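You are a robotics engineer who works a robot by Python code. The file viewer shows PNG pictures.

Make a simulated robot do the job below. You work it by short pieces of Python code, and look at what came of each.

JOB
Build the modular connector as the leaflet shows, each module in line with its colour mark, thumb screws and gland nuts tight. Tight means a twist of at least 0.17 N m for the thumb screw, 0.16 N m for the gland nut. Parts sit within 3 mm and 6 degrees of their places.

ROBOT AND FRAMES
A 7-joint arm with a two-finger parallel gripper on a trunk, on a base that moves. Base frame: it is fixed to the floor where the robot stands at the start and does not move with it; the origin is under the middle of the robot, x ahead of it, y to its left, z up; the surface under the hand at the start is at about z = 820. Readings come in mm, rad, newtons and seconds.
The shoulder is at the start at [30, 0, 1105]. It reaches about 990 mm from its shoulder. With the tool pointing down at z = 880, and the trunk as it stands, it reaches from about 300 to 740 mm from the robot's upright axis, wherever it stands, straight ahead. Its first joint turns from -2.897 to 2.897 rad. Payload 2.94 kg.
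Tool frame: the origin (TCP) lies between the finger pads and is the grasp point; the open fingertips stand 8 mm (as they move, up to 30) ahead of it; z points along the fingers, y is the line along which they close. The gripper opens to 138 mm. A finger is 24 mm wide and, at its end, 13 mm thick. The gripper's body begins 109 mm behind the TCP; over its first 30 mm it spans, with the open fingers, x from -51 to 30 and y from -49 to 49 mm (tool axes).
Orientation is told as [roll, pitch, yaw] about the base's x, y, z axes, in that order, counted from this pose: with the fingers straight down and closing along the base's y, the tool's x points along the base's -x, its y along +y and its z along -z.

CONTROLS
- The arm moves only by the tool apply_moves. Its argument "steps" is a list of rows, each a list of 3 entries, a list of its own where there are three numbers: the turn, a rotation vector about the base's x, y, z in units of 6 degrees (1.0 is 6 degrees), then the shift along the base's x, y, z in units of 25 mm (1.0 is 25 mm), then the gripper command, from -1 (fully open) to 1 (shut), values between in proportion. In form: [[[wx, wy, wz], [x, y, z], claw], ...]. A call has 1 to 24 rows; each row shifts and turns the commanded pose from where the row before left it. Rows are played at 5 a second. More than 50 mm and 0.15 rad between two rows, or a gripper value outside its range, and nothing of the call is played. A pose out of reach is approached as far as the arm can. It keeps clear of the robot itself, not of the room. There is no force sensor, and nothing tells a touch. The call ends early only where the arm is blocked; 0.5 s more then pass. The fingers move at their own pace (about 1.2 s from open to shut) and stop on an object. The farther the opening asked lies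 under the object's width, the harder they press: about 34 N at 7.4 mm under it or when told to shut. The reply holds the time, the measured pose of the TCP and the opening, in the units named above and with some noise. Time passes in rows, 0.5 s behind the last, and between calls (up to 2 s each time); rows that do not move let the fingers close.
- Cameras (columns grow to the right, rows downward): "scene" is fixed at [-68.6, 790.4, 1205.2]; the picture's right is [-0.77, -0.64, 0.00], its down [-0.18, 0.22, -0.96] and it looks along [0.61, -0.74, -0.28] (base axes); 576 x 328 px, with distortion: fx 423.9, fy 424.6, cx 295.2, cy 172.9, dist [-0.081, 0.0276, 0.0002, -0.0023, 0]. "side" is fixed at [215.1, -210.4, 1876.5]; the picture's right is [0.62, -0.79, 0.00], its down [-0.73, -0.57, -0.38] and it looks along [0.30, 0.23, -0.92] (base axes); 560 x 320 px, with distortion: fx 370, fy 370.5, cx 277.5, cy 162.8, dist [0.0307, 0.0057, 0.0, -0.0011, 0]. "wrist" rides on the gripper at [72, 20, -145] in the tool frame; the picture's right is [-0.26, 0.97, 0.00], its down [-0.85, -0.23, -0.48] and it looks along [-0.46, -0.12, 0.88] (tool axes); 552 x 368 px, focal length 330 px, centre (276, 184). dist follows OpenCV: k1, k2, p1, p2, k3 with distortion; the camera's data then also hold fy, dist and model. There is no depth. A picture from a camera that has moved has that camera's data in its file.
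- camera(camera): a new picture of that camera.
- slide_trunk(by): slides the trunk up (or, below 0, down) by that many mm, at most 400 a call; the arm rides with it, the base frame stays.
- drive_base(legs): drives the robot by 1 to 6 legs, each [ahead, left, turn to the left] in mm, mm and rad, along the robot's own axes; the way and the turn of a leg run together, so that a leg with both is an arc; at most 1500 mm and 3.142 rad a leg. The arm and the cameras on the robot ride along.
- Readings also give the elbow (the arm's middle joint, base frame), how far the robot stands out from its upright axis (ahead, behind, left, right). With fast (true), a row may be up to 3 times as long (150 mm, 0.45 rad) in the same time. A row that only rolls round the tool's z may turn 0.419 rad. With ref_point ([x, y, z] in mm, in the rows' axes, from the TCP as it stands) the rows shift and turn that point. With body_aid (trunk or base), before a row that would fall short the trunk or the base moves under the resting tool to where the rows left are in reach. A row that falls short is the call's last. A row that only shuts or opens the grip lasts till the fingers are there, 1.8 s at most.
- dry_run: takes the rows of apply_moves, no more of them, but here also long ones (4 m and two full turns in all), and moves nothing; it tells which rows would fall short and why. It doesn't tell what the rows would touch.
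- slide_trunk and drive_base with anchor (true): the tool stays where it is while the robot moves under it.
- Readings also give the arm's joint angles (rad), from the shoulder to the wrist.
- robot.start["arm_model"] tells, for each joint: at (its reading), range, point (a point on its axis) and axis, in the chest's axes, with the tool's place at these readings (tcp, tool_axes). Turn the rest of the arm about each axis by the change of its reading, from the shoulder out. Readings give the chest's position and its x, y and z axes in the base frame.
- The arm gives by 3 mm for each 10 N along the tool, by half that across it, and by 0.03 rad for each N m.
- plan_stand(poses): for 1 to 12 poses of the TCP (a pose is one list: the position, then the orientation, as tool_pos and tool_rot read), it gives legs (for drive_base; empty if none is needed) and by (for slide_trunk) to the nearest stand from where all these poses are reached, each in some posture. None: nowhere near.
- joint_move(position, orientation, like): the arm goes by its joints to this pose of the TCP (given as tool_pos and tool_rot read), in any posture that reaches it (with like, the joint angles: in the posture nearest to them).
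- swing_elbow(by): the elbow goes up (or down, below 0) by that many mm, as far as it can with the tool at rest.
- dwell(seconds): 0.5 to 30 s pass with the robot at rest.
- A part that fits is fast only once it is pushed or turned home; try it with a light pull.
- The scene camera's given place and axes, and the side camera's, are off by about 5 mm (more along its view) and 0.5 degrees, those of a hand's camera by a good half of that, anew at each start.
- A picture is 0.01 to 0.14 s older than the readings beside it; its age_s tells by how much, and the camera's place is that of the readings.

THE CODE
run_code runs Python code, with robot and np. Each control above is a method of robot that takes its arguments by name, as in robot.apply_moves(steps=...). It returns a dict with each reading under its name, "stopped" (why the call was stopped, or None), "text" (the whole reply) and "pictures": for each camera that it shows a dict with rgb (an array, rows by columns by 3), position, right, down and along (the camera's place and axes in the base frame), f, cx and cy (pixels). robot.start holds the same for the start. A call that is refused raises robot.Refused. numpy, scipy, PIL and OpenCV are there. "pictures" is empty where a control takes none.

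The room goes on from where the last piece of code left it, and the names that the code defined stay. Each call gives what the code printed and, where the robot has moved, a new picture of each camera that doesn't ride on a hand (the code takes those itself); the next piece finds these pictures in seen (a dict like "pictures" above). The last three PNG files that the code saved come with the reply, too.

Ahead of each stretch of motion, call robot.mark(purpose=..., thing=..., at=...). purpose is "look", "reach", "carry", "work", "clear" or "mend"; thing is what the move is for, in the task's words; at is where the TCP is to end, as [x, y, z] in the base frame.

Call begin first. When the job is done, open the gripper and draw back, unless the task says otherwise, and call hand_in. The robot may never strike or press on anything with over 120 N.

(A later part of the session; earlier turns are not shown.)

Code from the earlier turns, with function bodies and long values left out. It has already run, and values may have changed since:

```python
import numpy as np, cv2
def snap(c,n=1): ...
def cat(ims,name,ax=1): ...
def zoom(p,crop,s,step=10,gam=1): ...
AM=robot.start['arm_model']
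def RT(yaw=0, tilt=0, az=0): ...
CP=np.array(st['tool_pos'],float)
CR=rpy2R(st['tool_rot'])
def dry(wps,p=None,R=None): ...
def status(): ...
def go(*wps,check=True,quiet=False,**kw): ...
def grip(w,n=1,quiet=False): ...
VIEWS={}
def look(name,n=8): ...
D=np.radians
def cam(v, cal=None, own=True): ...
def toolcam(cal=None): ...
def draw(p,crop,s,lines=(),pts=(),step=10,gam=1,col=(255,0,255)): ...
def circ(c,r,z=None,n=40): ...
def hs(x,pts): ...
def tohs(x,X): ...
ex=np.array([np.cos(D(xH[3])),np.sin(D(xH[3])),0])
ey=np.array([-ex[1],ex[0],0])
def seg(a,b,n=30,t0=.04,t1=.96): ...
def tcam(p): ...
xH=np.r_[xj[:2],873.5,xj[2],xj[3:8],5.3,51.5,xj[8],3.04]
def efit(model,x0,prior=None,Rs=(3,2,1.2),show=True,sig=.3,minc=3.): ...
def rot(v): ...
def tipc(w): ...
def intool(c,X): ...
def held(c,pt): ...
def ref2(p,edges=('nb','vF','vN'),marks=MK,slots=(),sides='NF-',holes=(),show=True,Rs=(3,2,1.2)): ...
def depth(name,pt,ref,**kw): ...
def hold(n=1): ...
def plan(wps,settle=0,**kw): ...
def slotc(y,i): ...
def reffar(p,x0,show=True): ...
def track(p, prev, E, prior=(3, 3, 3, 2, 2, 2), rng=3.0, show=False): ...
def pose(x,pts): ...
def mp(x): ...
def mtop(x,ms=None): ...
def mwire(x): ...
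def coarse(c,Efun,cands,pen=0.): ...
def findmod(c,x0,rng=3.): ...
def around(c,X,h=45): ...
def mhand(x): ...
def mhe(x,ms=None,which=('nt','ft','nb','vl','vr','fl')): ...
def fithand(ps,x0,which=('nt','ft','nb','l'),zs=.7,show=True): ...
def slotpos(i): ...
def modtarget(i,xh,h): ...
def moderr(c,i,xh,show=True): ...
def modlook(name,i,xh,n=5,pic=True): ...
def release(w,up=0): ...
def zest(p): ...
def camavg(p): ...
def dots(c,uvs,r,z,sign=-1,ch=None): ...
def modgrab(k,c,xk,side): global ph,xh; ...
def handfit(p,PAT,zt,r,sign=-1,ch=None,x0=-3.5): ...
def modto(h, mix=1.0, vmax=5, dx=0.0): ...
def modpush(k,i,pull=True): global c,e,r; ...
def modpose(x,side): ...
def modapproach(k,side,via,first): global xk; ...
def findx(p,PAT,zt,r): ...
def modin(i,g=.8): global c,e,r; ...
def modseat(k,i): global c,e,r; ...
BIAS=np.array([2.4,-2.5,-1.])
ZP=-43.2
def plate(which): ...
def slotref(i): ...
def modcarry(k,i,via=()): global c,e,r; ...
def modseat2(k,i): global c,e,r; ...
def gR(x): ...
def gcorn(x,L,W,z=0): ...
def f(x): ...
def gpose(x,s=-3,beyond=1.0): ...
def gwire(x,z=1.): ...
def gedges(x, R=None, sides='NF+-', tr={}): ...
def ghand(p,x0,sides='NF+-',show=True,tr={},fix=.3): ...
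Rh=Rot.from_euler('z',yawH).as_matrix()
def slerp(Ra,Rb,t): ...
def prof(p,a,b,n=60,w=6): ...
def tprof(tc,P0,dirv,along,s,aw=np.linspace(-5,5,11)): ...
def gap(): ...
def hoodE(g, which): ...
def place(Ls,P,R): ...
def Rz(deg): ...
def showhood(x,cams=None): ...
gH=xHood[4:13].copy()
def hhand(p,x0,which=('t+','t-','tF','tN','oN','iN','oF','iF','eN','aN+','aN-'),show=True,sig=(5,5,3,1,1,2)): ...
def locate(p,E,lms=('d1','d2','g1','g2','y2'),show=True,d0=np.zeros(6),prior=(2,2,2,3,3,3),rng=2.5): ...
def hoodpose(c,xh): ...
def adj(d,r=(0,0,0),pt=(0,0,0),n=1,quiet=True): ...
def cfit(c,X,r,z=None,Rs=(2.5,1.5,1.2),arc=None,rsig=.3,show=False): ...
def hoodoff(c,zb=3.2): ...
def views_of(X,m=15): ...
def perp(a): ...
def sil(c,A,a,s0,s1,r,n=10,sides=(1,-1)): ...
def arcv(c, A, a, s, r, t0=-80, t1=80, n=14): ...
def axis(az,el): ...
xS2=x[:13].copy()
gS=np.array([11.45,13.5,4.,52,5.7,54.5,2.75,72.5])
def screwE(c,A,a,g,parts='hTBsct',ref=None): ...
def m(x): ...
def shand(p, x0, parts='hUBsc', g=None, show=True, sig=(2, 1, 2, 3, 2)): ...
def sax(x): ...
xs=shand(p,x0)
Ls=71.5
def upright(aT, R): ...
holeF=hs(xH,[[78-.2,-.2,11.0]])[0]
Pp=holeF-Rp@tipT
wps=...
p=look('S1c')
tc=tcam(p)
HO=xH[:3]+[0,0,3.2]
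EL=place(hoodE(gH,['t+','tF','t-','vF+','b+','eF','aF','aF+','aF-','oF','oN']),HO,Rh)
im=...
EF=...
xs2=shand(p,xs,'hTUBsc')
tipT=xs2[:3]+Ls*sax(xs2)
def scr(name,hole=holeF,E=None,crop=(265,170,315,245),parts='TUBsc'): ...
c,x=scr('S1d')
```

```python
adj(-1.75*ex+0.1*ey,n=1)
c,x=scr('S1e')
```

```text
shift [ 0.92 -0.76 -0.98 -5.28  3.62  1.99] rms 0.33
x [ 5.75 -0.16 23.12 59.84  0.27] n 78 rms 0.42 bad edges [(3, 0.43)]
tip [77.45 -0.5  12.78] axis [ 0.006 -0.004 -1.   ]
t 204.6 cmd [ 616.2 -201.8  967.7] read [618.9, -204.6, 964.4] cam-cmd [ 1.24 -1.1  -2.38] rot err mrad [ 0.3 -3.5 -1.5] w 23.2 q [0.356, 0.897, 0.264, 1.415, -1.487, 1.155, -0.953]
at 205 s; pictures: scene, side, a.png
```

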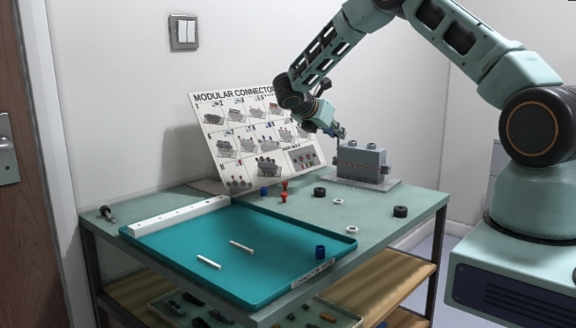

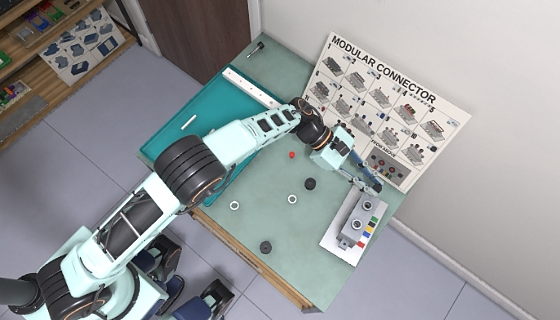

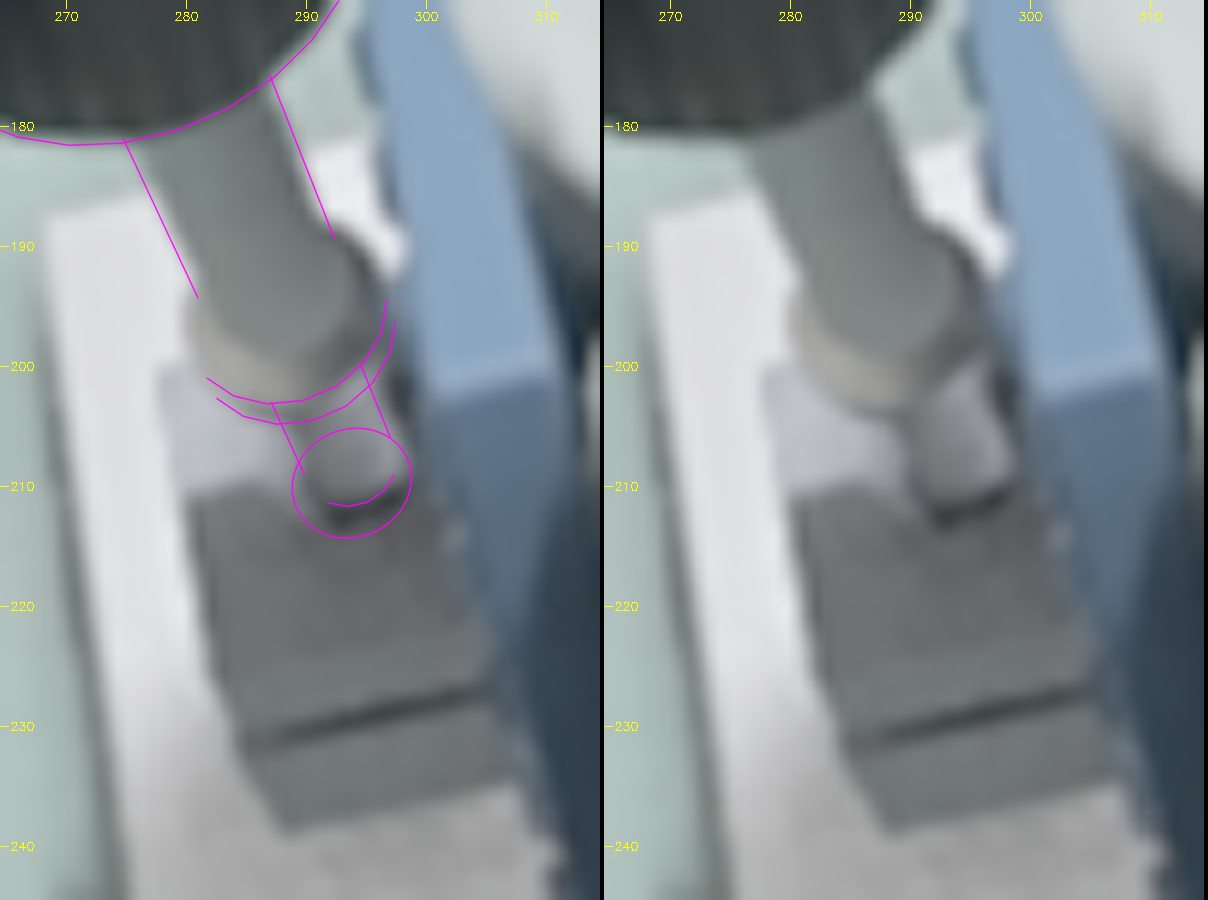

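```python
adj(0.15*ex+0.15*ey+[0,0,-5],n=3)
c,x=scr('S1f')
```

```text
shift [ 1.23 -0.81  0.31 -3.73  3.49  0.7 ] rms 0.29
x [ 5.39 -0.27 23.94 58.79  0.11] n 83 rms 0.45 bad edges [(5, 1.08)]
tip [78.04 -2.88  6.68] axis [ 0.008 -0.022 -1.   ]
t 205.4 cmd [ 616.4 -201.6  962.7] read [619.2, -205.0, 960.0] cam-cmd [ 1.24 -1.71 -4.07] rot err mrad [-1.5 -2.3 -1.5] w 23.2 q [0.354, 0.908, 0.26, 1.412, -1.491, 1.154, -0.946]
at 205 s; pictures: scene, side, a.png
```

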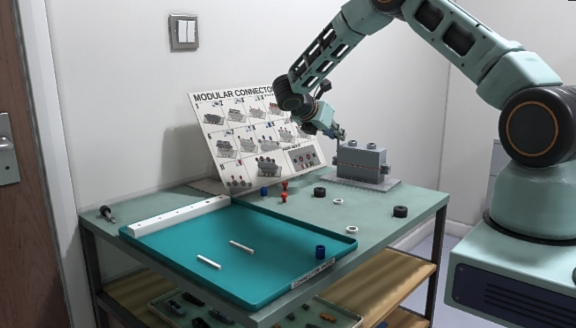

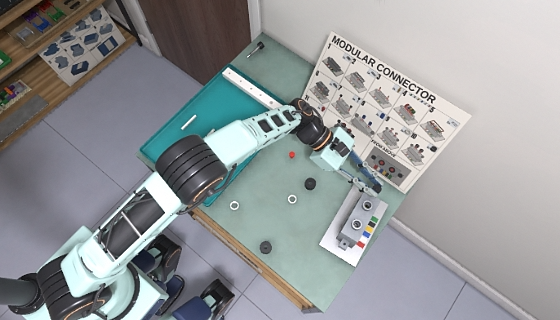

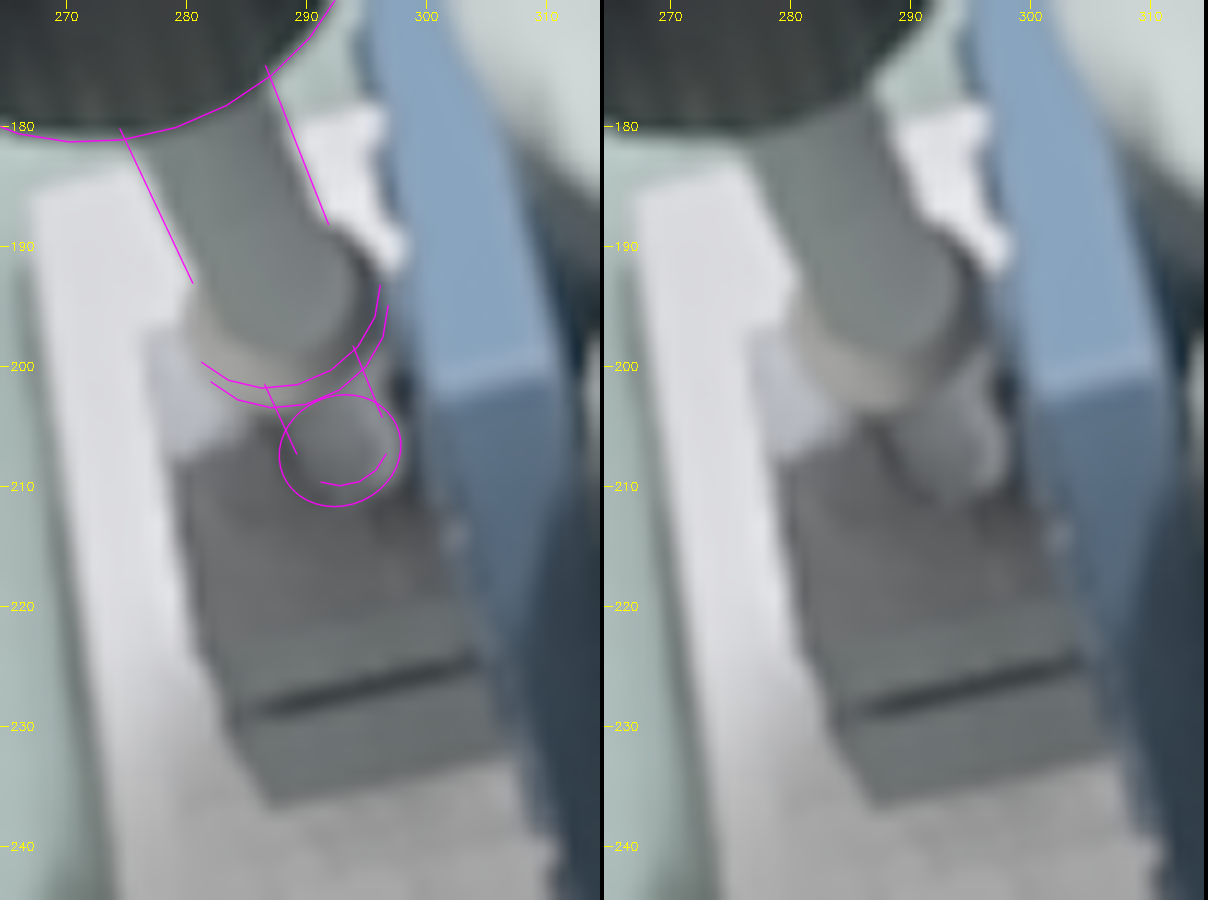

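```python
for k in ('S1c','S1d','S1e','S1f'):
    c=track(VIEWS[k],None,EF);print(k,tohs(xH,held(c,tipT)).round(2),(c['tp']-VIEWS[k]['cmd'][0]).round(2))
cat([zoom(VIEWS[k],(275,185,305,220),15,gam=.7) for k in ('S1c','S1d','S1e','S1f')],'a.png')
cat([zoom(snap('scene',10),(322,120,366,180),14),zoom(snap('side',10),(360,170,395,205),20)],'b.png')
```

```text
S1c [76.16 -0.23 18.93] [ 0.65 -1.33 -2.93]
S1d [79.49 -0.48 12.16] [ 2.6  -1.44 -3.71]
S1e [77.4  -0.8  12.52] [ 2.16 -1.86 -3.37]
S1f [77.67 -1.35  7.13] [ 2.47 -2.52 -3.76]
at 205 s; pictures: a.png, b.png
```

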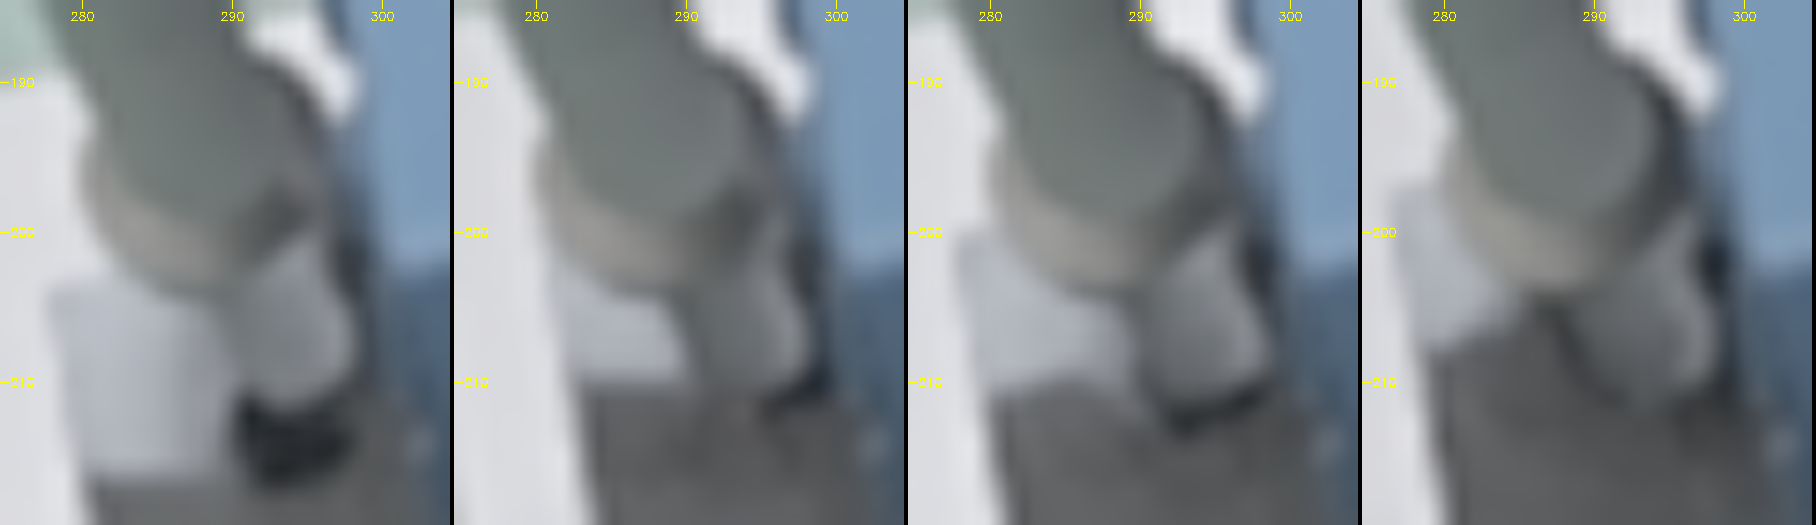

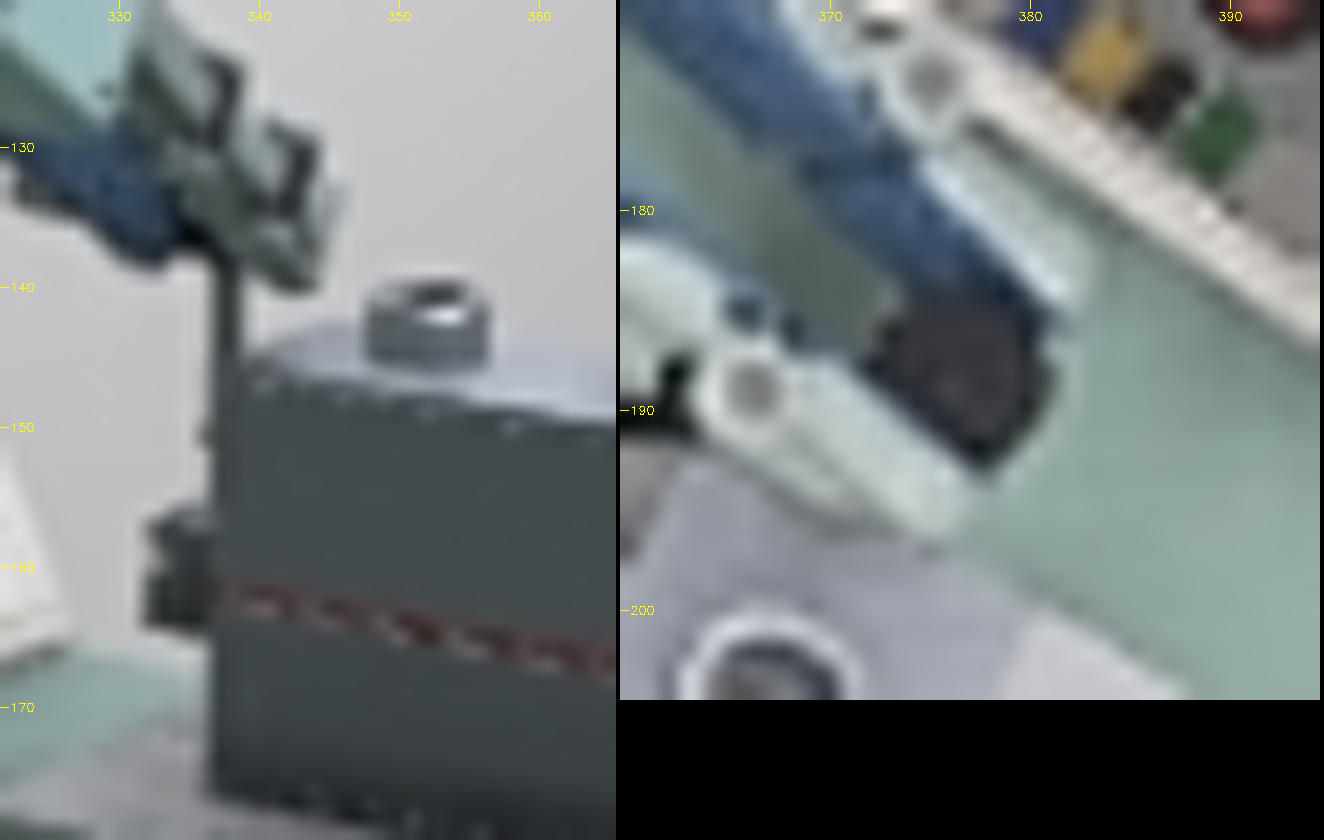

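```python
VIEWS['Sn']=snap('scene',16);cS=cam('Sn')
c=track(VIEWS['S1f'],None,EF)
A=held(c,xs2[:3]);aw=c['tR']@sax(xs2)
Lns=screwE(cS,A,aw,np.r_[gS[:7],Ls],'hTBscte')+place(hoodE(gH,['t+','tF','t-','vF+','b+','eF','aF','aF+','oF']),HO,Rh)
cat([draw(cS,(328,128,360,170),20,lines=Lns),zoom(cS,(328,128,360,170),20)],'a.png')
```

```text
at 205 s; pictures: a.png
```

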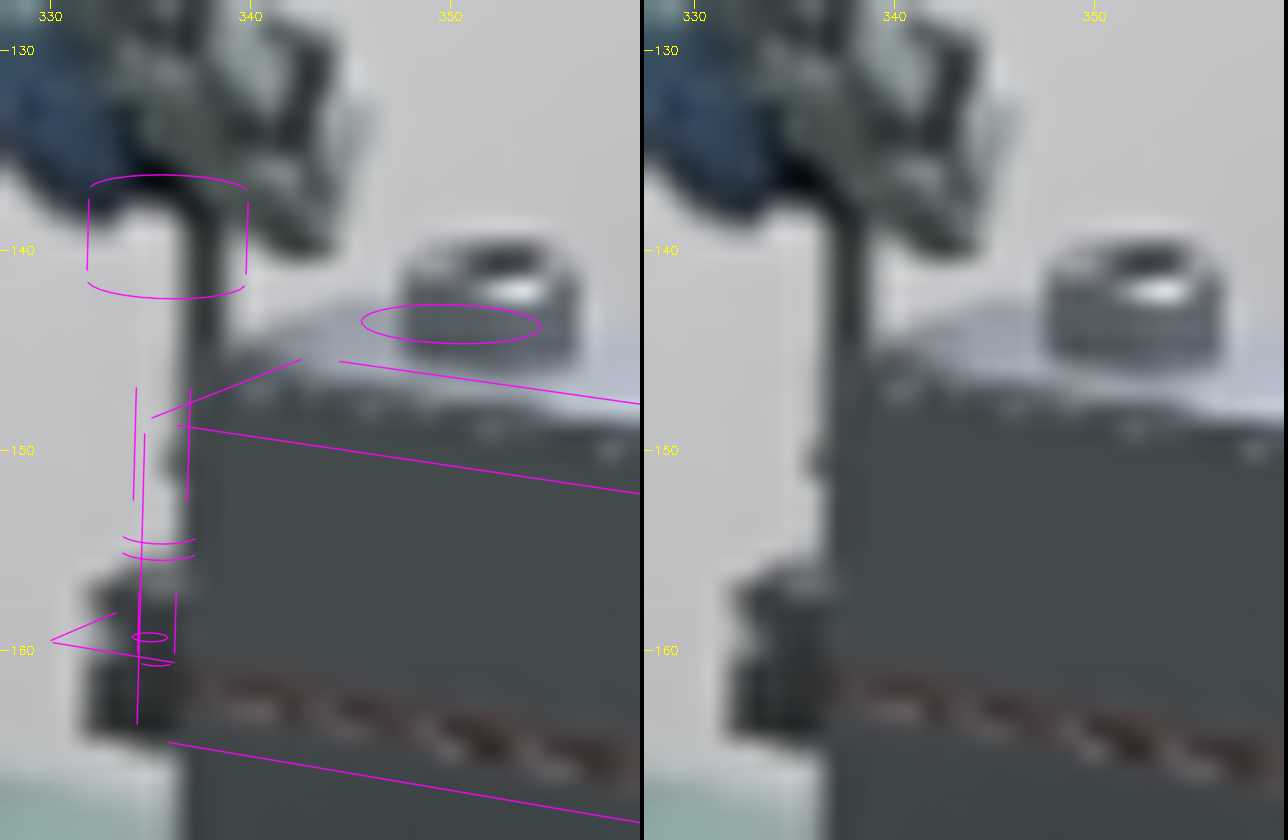

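```python
Cc=np.array(toolcam()['position'])
k_=1-2.6/np.linalg.norm(tipT-Cc)
tipT=Cc+(tipT-Cc)*k_;headT=Cc+(xs2[:3]-Cc)*k_;print(tipT,headT)
def scr(name,E=None,crop=(262,170,312,240),show=True):
    p=look(name);c=track(p,None,EF if E is None else E)
    print('tip',tohs(xH,held(c,tipT)).round(2),'true-cmd',(c['tp']-CP).round(2),'rms',round(c['rms'],2));status()
    if show: cat([zoom(p,crop,10,gam=.6),zoom(snap('scene',10),(322,120,366,180),12)],'a.png')
    return c
adj([0,0,-5],n=3)
c=scr('S1g')
```

```text
[-54.75339306   0.46161488  57.25720376] [ 6.32423693  0.02426751 21.63583082]
tip [77.57 -0.44  4.9 ] true-cmd [ 2.61 -2.8  -3.28] rms 0.33
t 206.4 cmd [ 616.4 -201.6  957.7] read [618.1, -205.1, 955.3] cam-cmd [ 2.66 -2.4  -2.01] rot err mrad [-0.8 -2.8 -0.8] w 23.2 q [0.353, 0.915, 0.257, 1.41, -1.494, 1.15, -0.939]
at 206 s; pictures: scene, side, a.png
```

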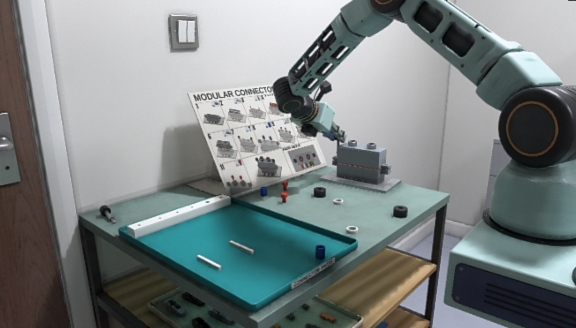

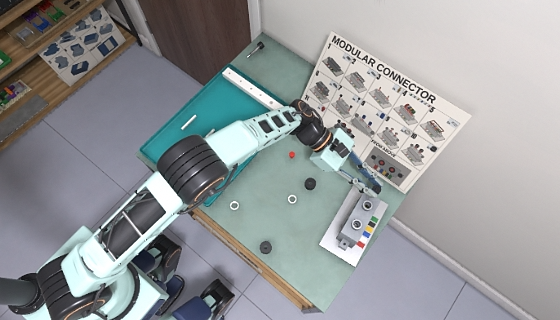

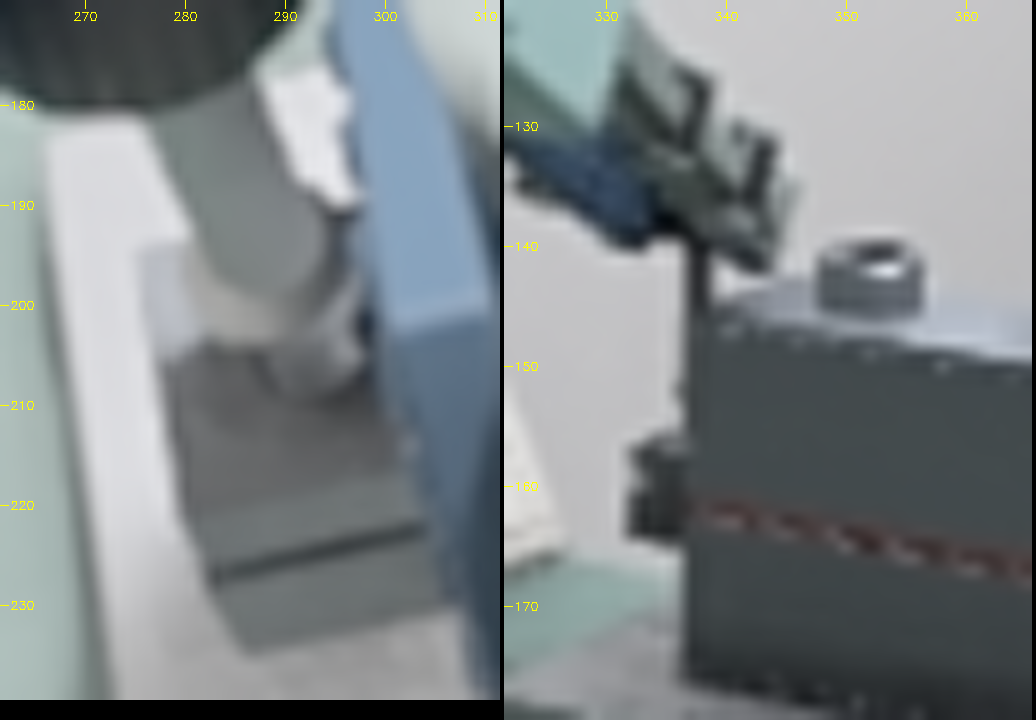

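```python
adj(0.3*ex+0.3*ey+[0,0,-5.2],n=3)
c=scr('S1h')
print('lowest finger corner',(held(c,np.array([-12,12,tipc(23)]))-xH[:3])[2],'hood top',3.2+gH[2])
```

```text
tip [78.37 -0.08 -0.11] true-cmd [ 3.17 -2.69 -3.09] rms 0.33
t 207.2 cmd [ 616.6 -201.3  952.5] read [619.7, -205.5, 951.0] cam-cmd [ 2.68 -2.3  -2.38] rot err mrad [-0.  -2.7 -3.1] w 23.2 q [0.349, 0.925, 0.253, 1.407, -1.497, 1.15, -0.932]
lowest finger corner 49.85855943470108 hood top 50.634737582349395
at 207 s; pictures: scene, side, a.png
```

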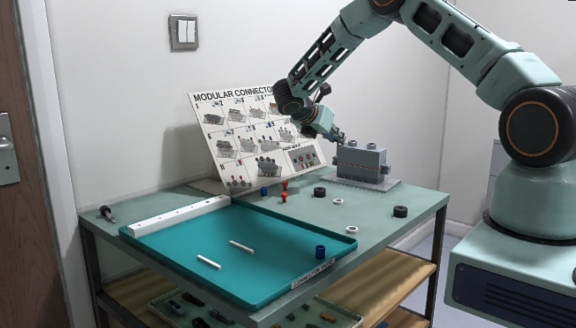

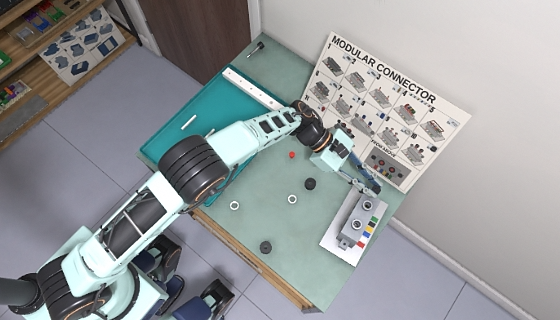

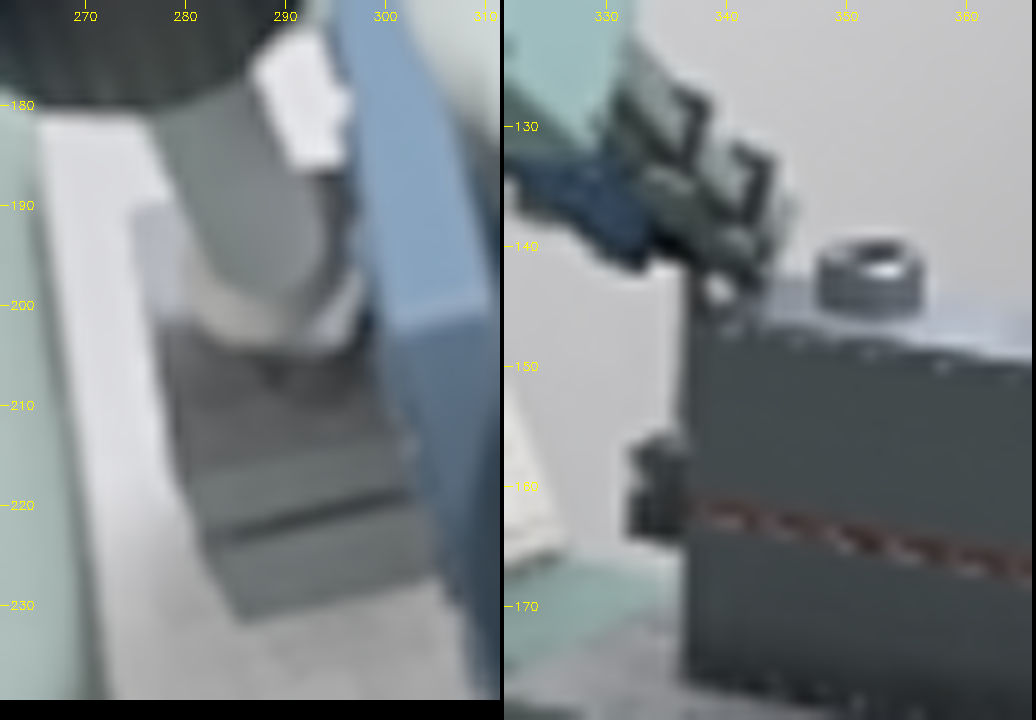

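```python
robot.mark(purpose='clear',thing='thumb screw',at=[float(v) for v in CP-CR[:,2]*40])
grip(33,quiet=True)
c=scr('S1i',crop=(235,120,315,240))
p=VIEWS['S1i']
xf=shand(p,np.r_[headT,59.75,.35],'TUB',sig=(4,3,4,4,4))
print(tohs(xH,held(c,xf[:3])),Rh.T@c['tR']@sax(xf),'before',tohs(xH,held(c,xs2[:3])))
```

```text
tip [78.36 -0.09  0.08] true-cmd [ 3.11 -2.69 -2.91] rms 0.36
t 207.8 cmd [ 616.6 -201.3  952.5] read [619.7, -205.6, 951.1] cam-cmd [ 2.68 -2.36 -2.28] rot err mrad [ 0.2 -3.1 -2.7] w 33.3 q [0.349, 0.925, 0.253, 1.407, -1.497, 1.148, -0.932]
x [ 3.27 -0.89 25.36 59.54  0.75] n 42 rms 0.26 bad edges []
[79.03153232 -1.40099435 66.28831294] [-0.00271148 -0.00937554 -0.99995237] before [78.31706277 -0.88958103 69.28243203]
at 208 s; pictures: scene, side, a.png
```

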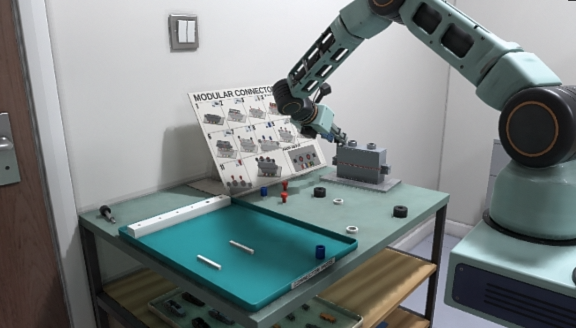

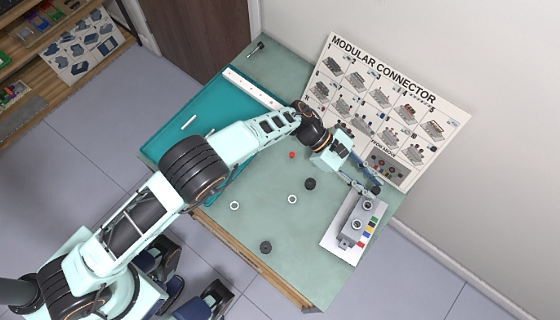

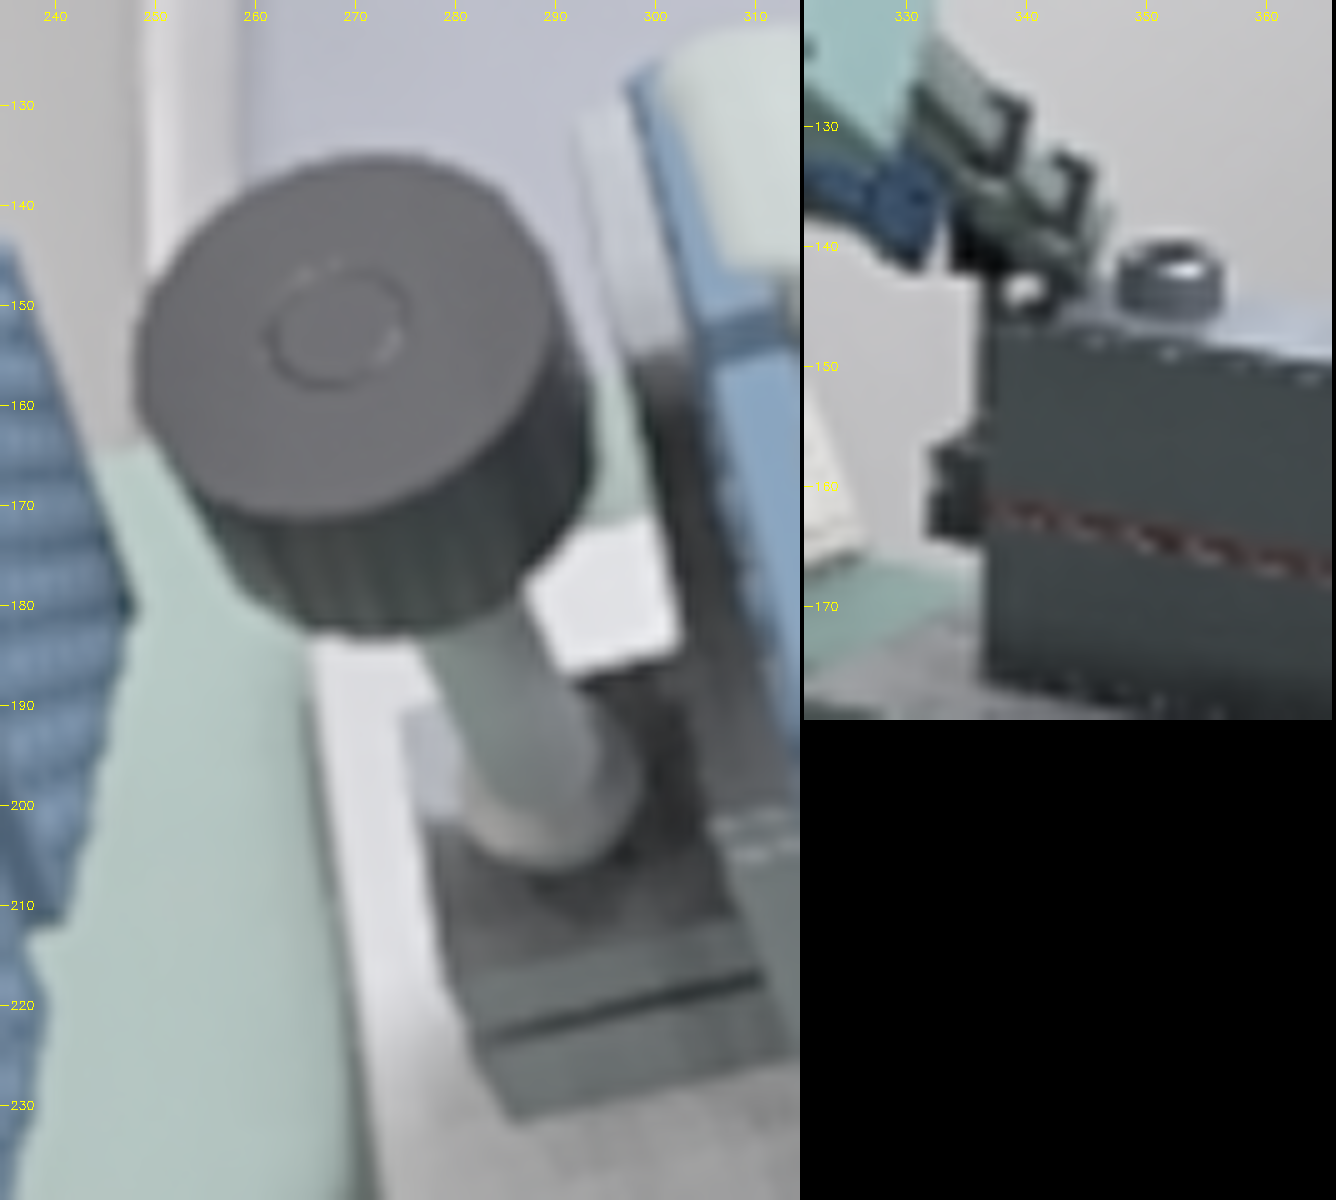

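```python
VIEWS['Dn']=snap('side',8)
a2=axis(xS2[3],xS2[4]);H2c=xS2[:3]+6.75*a2;H2c[2]=832.4
cat([draw(cam(k),around(cam(k),[845,380,832],16),14,lines=screwE(cam(k),xS2[:3],a2,gS,'hTBscte'),gam=.7) for k in ('D','Dn')],'a.png')
y2=xS2[3]-180
R2=RT(D(y2),D(45),D(y2));gp=np.array([4,0,tipc(23)-6]);P2=H2c-R2@gp
pre=P2-BIAS-R2[:,2]*30
wps=[(CP-CR[:,2]*45+[0,0,14],CR,36),(np.array([650,170,1000.]),slerp(CR,R2,.7),42),(pre-R2[:,2]*55+[0,-15,10],R2,42),(pre,R2,42)]
print(dry([(w[0],w[1]) for w in wps]+[(P2-BIAS,R2)]),len(plan(wps)[0]))
Hl=np.array([530,70,832.4]);Rl=RT(D(0),D(45),0);Rb=RT(D(0),D(28),D(180))
print(dry([(w[0],w[1]) for w in wps]+[(P2-BIAS,R2),(P2+[-60,0,60],R2),(Hl-Rl@gp+[0,0,40],Rl),(Hl-Rl@gp,Rl),(Hl-Rb@[0,0,26],Rb)]))
```

```text
every row is in reach 23
every row is in reach
at 208 s; pictures: scene, side, a.png
```

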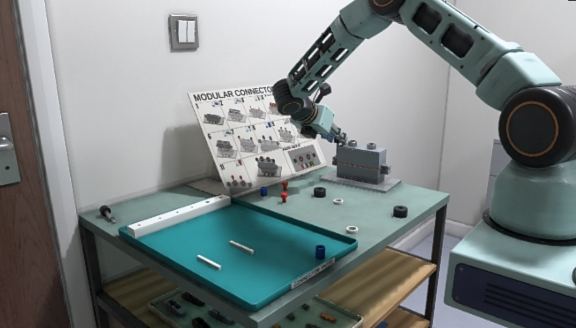

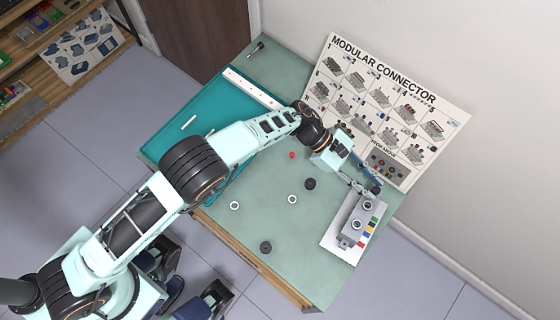

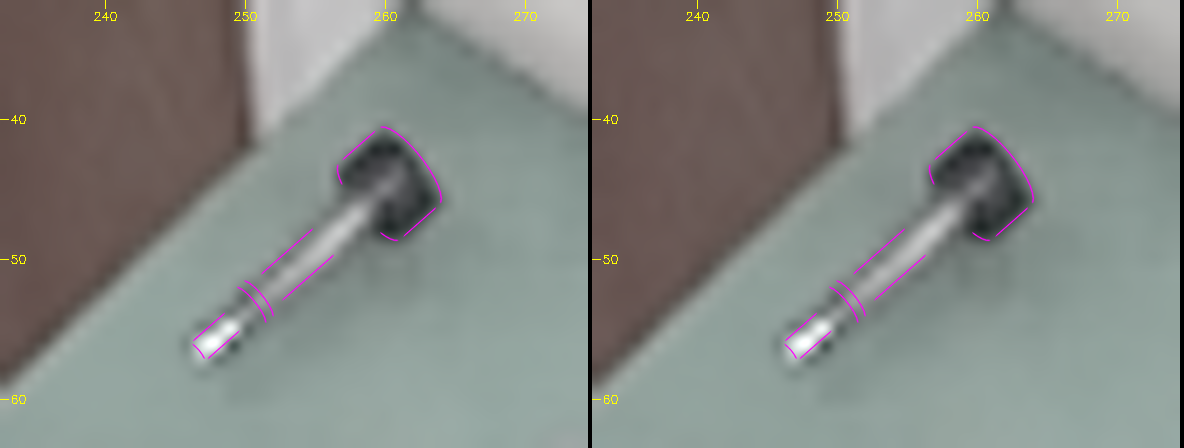

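```python
robot.mark(purpose='reach',thing='thumb screw',at=[float(v) for v in P2-BIAS])
go(*wps,settle=1,blend=25)
p=look('S2a');c=camavg(p)
x1=np.r_[xS2[:2],833.1,xS2[3:5]]
cat([draw(c,(120,20,420,260),4,lines=screwE(c,x1[:3],a2,gS,'hTBscte'),gam=.8)],'a.png')
```

```text
t 213.1 cmd [832.8 383.4 875.2] read [833.7, 380.0, 876.7] cam-cmd [ 0.35 -2.31  1.05] rot err mrad [ 4.1  1.2 -0.2] w 41.7 q [-0.302, 1.244, 0.279, 0.796, -1.115, 0.635, 1.229]
at 213 s; pictures: scene, side, a.png
```

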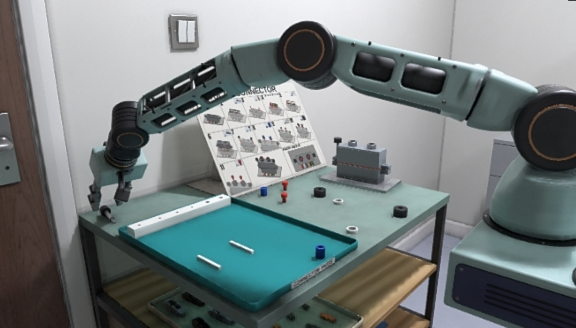

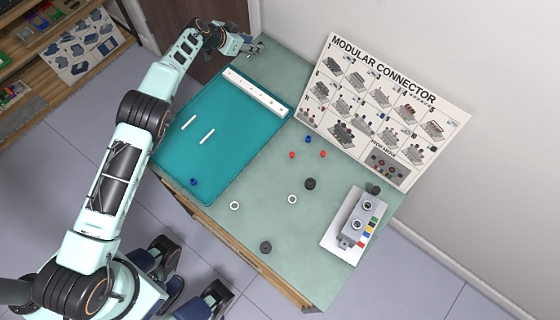

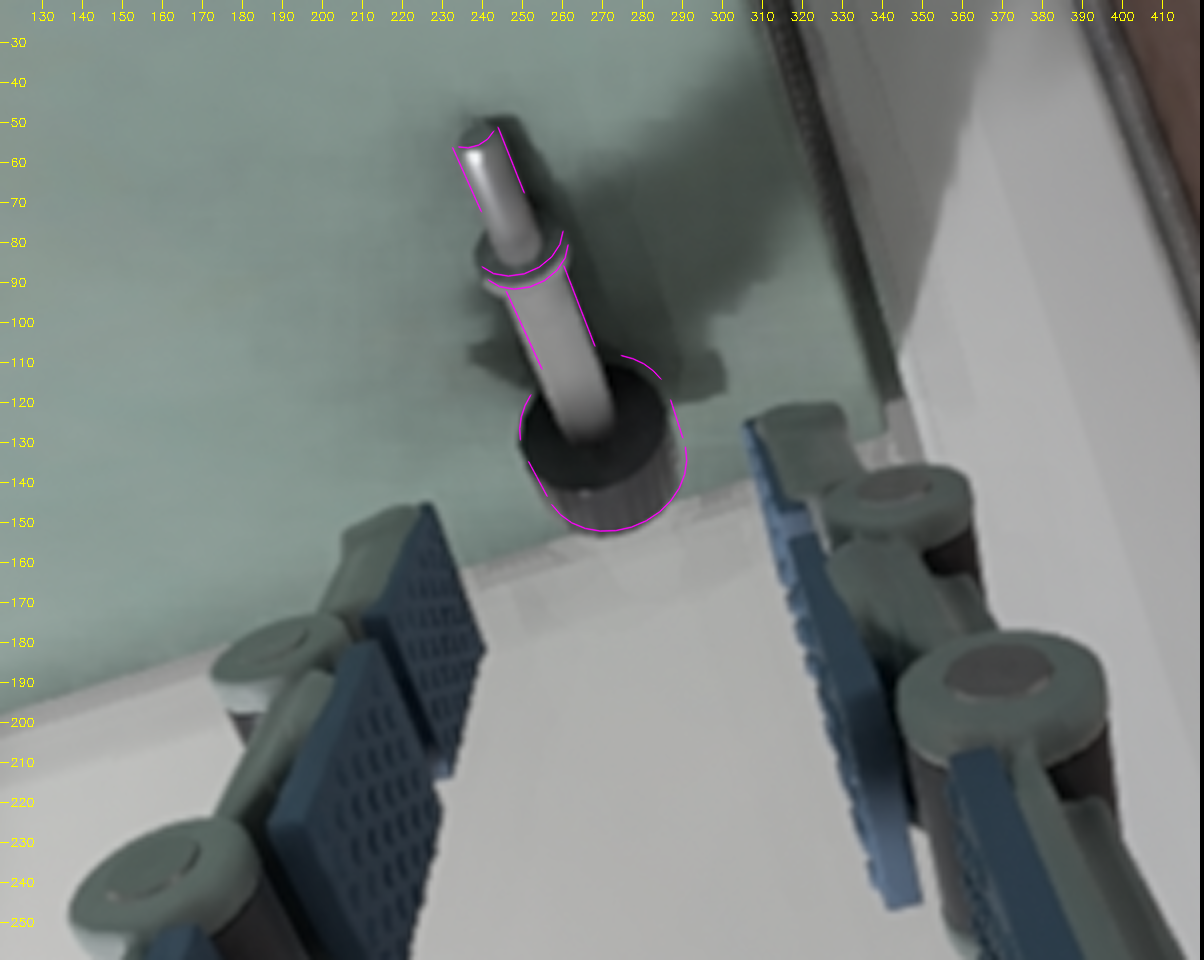

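```python
gS[0]=11.5
x=efit(lambda x:[(c,L) for L in screwE(c,x[:3],axis(x[3],x[4]),gS,'hTBsct',ref=(x1[:3],axis(x1[3],x1[4])))],x1,lambda x:(x-x1)/[5,5,.7,3,.3],Rs=(2.5,1.5,1.2))
a=axis(x[3],x[4]);Hc=x[:3]+6.75*a
print('head in tool',intool(c,Hc),'axis in tool',a@c['tR'])
d=CR@(intool(c,Hc)-gp);print(d)
go((CP+d,CR,36),vmax=20)
grip(12)
p=look('S2b');tc=tcam(p)
x0=np.r_[gp-6.75*sax([0,0,0,-128,0]),-128,0]
xs=shand(p,x0,'hTBsct')
cat([draw(tc,(200,30,340,200),5,lines=screwE(tc,xs[:3],sax(xs),gS,'hTUBscte'),gam=.6),zoom(p,(200,30,340,200),5,gam=.6)],'a.png')
```

```text
x [878.94 373.45 833.44 170.88  -7.25] n 91 rms 0.33 bad edges [(10, -1.38)]
head in tool [ 2.95646619 -0.6763398  57.95029586] axis in tool [ 0.79172395  0.01239955 -0.61075318]
[ 23.5837378   -4.15069151 -22.46087618]
t 214.3 cmd [856.4 379.3 852.8] read [857.0, 376.0, 851.3] cam-cmd [ 0.11 -2.04 -0.22] rot err mrad [-1.  -2.5  1. ] w 36.1 q [-0.305, 1.407, 0.325, 0.539, -1.07, 0.677, 1.08]
t 215.1 cmd [856.4 379.3 852.8] read [857.1, 376.0, 851.4] cam-cmd [ 0.23 -2.04 -0.16] rot err mrad [-1.1 -3.   1.1] w 22.8 q [-0.305, 1.407, 0.325, 0.539, -1.072, 0.677, 1.082]
x [  -0.97   -0.05   25.84 -127.12    1.53] n 82 rms 0.48 bad edges [(5, -0.44), (8, -0.8), (10, -0.45)]
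at 215 s; pictures: scene, side, a.png
```

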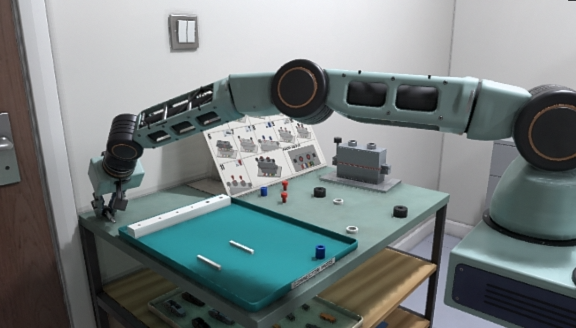

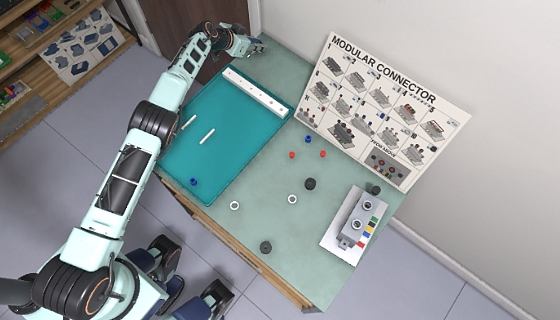

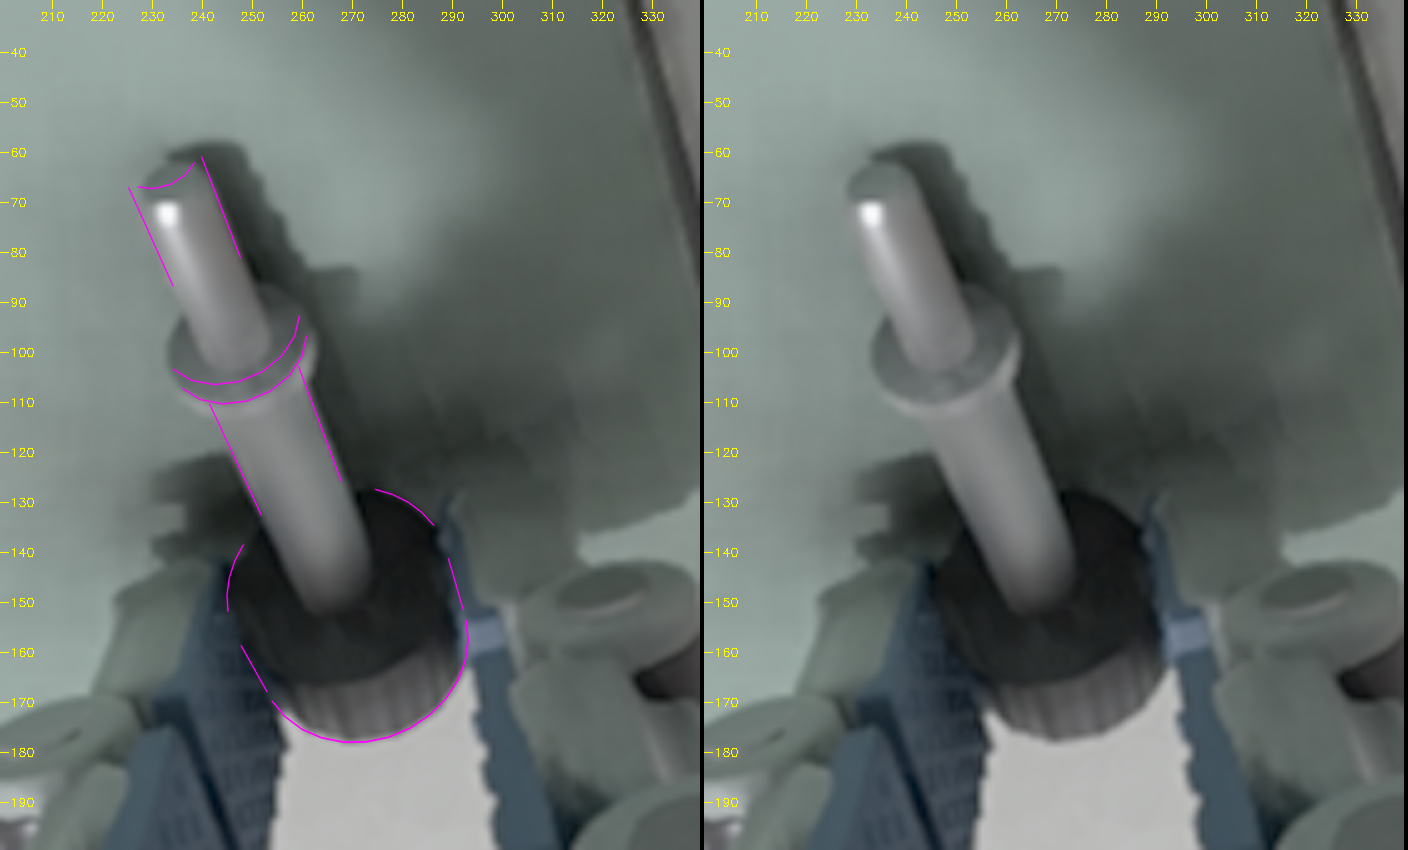

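```python
hcT=xs[:3]+6.75*sax(xs)
gp2=np.array([3.5,0,26.5])
Rl=rot((0,0,5.7-y2))@CR
Pl=np.r_[(np.array([530,70,0])-Rl@gp2-BIAS)[:2],CP[2]+1.3]
robot.mark(purpose='carry',thing='thumb screw',at=[float(v) for v in Pl])
go((CP+[-25,-5,55],CR,12),(Pl+[25,25,55],Rl,12),(Pl+[0,0,12],Rl,12),(Pl+[0,0,2],Rl,12),settle=1)
p=look('S2c');c=camavg(p)
x=shand(p,xs,'hTBsct')
print('tcp z',c['tp'][2],'at pick',camavg(VIEWS['S2b'])['tp'][2],VIEWS['S2b']['tp'][2],p['tp'][2])
cat([zoom(p,(100,0,460,260),3,gam=.8)],'a.png')
```

```text
t 218.3 cmd [511.4  70.9 856.1] read [513.6, 70.9, 853.0] cam-cmd [ 0.58 -0.2  -3.06] rot err mrad [-1.3  0.8  4.6] w 22.8 q [1.189, 0.956, 0.995, 2.405, -2.768, 0.611, 1.943]
x [  -0.64    0.1    25.24 -127.21    1.51] n 90 rms 0.49 bad edges [(1, 0.43), (3, 0.43), (4, 1.15), (8, -1.14), (10, 0.37)]
tcp z 853.6851944623589 at pick 851.920707664713 852.6030874470463 852.9965478399843
at 218 s; pictures: scene, side, a.png
```

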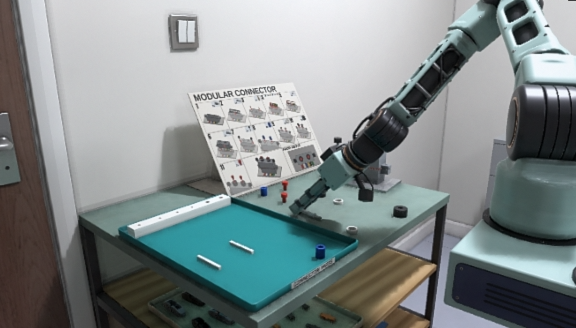

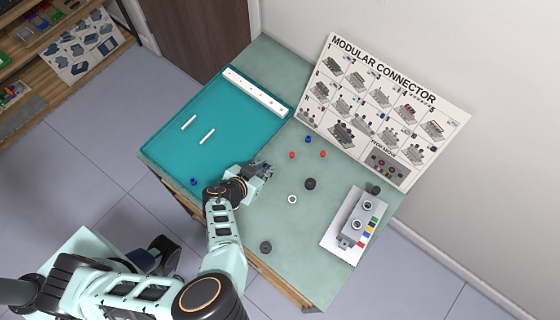

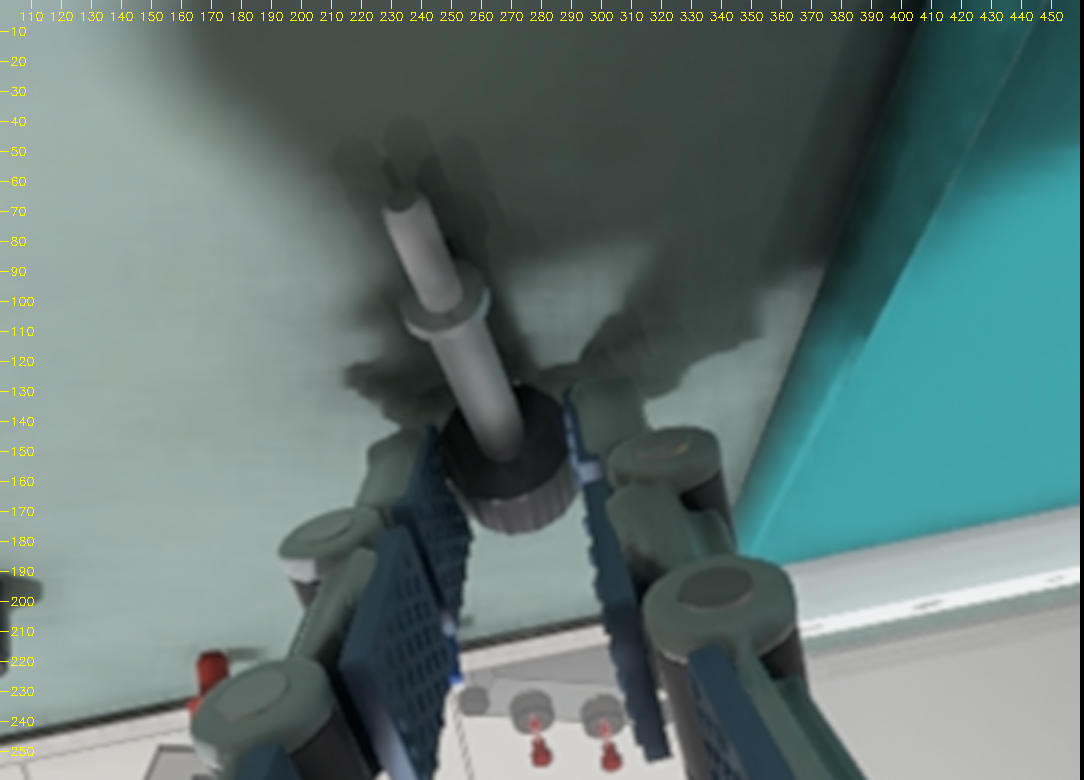

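```python
Hw=CP+[0,0,-1]+CR@gp2     # head centre, in commanded coordinates
def swingw(n=6):
    o=[]
    for t in np.linspace(0,1,n+1)[1:]:
        R=RT(D(5.7),D(45-73*t),D(5.7));g=gp2*(1-t)+np.array([-1,0,26.])*t
        o.append((Hw-R@g+[0,0,4*np.sin(np.pi*t)+1.5*t],R,38))
    return o
ws=swingw()
rows,poses=plan(ws,blend=3)
print(len(rows),robot.dry_run(steps=[[[float(v) for v in a],[float(v) for v in b],float(c)] for a,b,c in rows])['text'])
Rn=RT(D(5.7),D(55),D(5.7));Hn=hs(xH,[[-78,0,66]])[0];Pn=Hn-Rn@[-1,0,26]
print(dry([(w[0],w[1]) for w in ws]+[(ws[-1][0]+[0,0,70],ws[-1][1]),(Pn+[-10,100,50],Rn),(Pn,Rn),(Hn+[0,0,22],RT(D(90))),(Hn+[0,0,22],RT(D(0))),(Hn+[0,0,22],RT(D(-90)))]))
print(AM['range'])
```

```text
11 every row is in reach
every row is in reach
[[-2.86234, 2.86234], [-1.46608, 2.05949], [-2.56563, 2.56563], [0.03491, 2.56563], [-2.86234, 2.86234], [-2.00713, 2.00713], [-3.00197, 3.00197]]
at 218 s; pictures: scene, side
```

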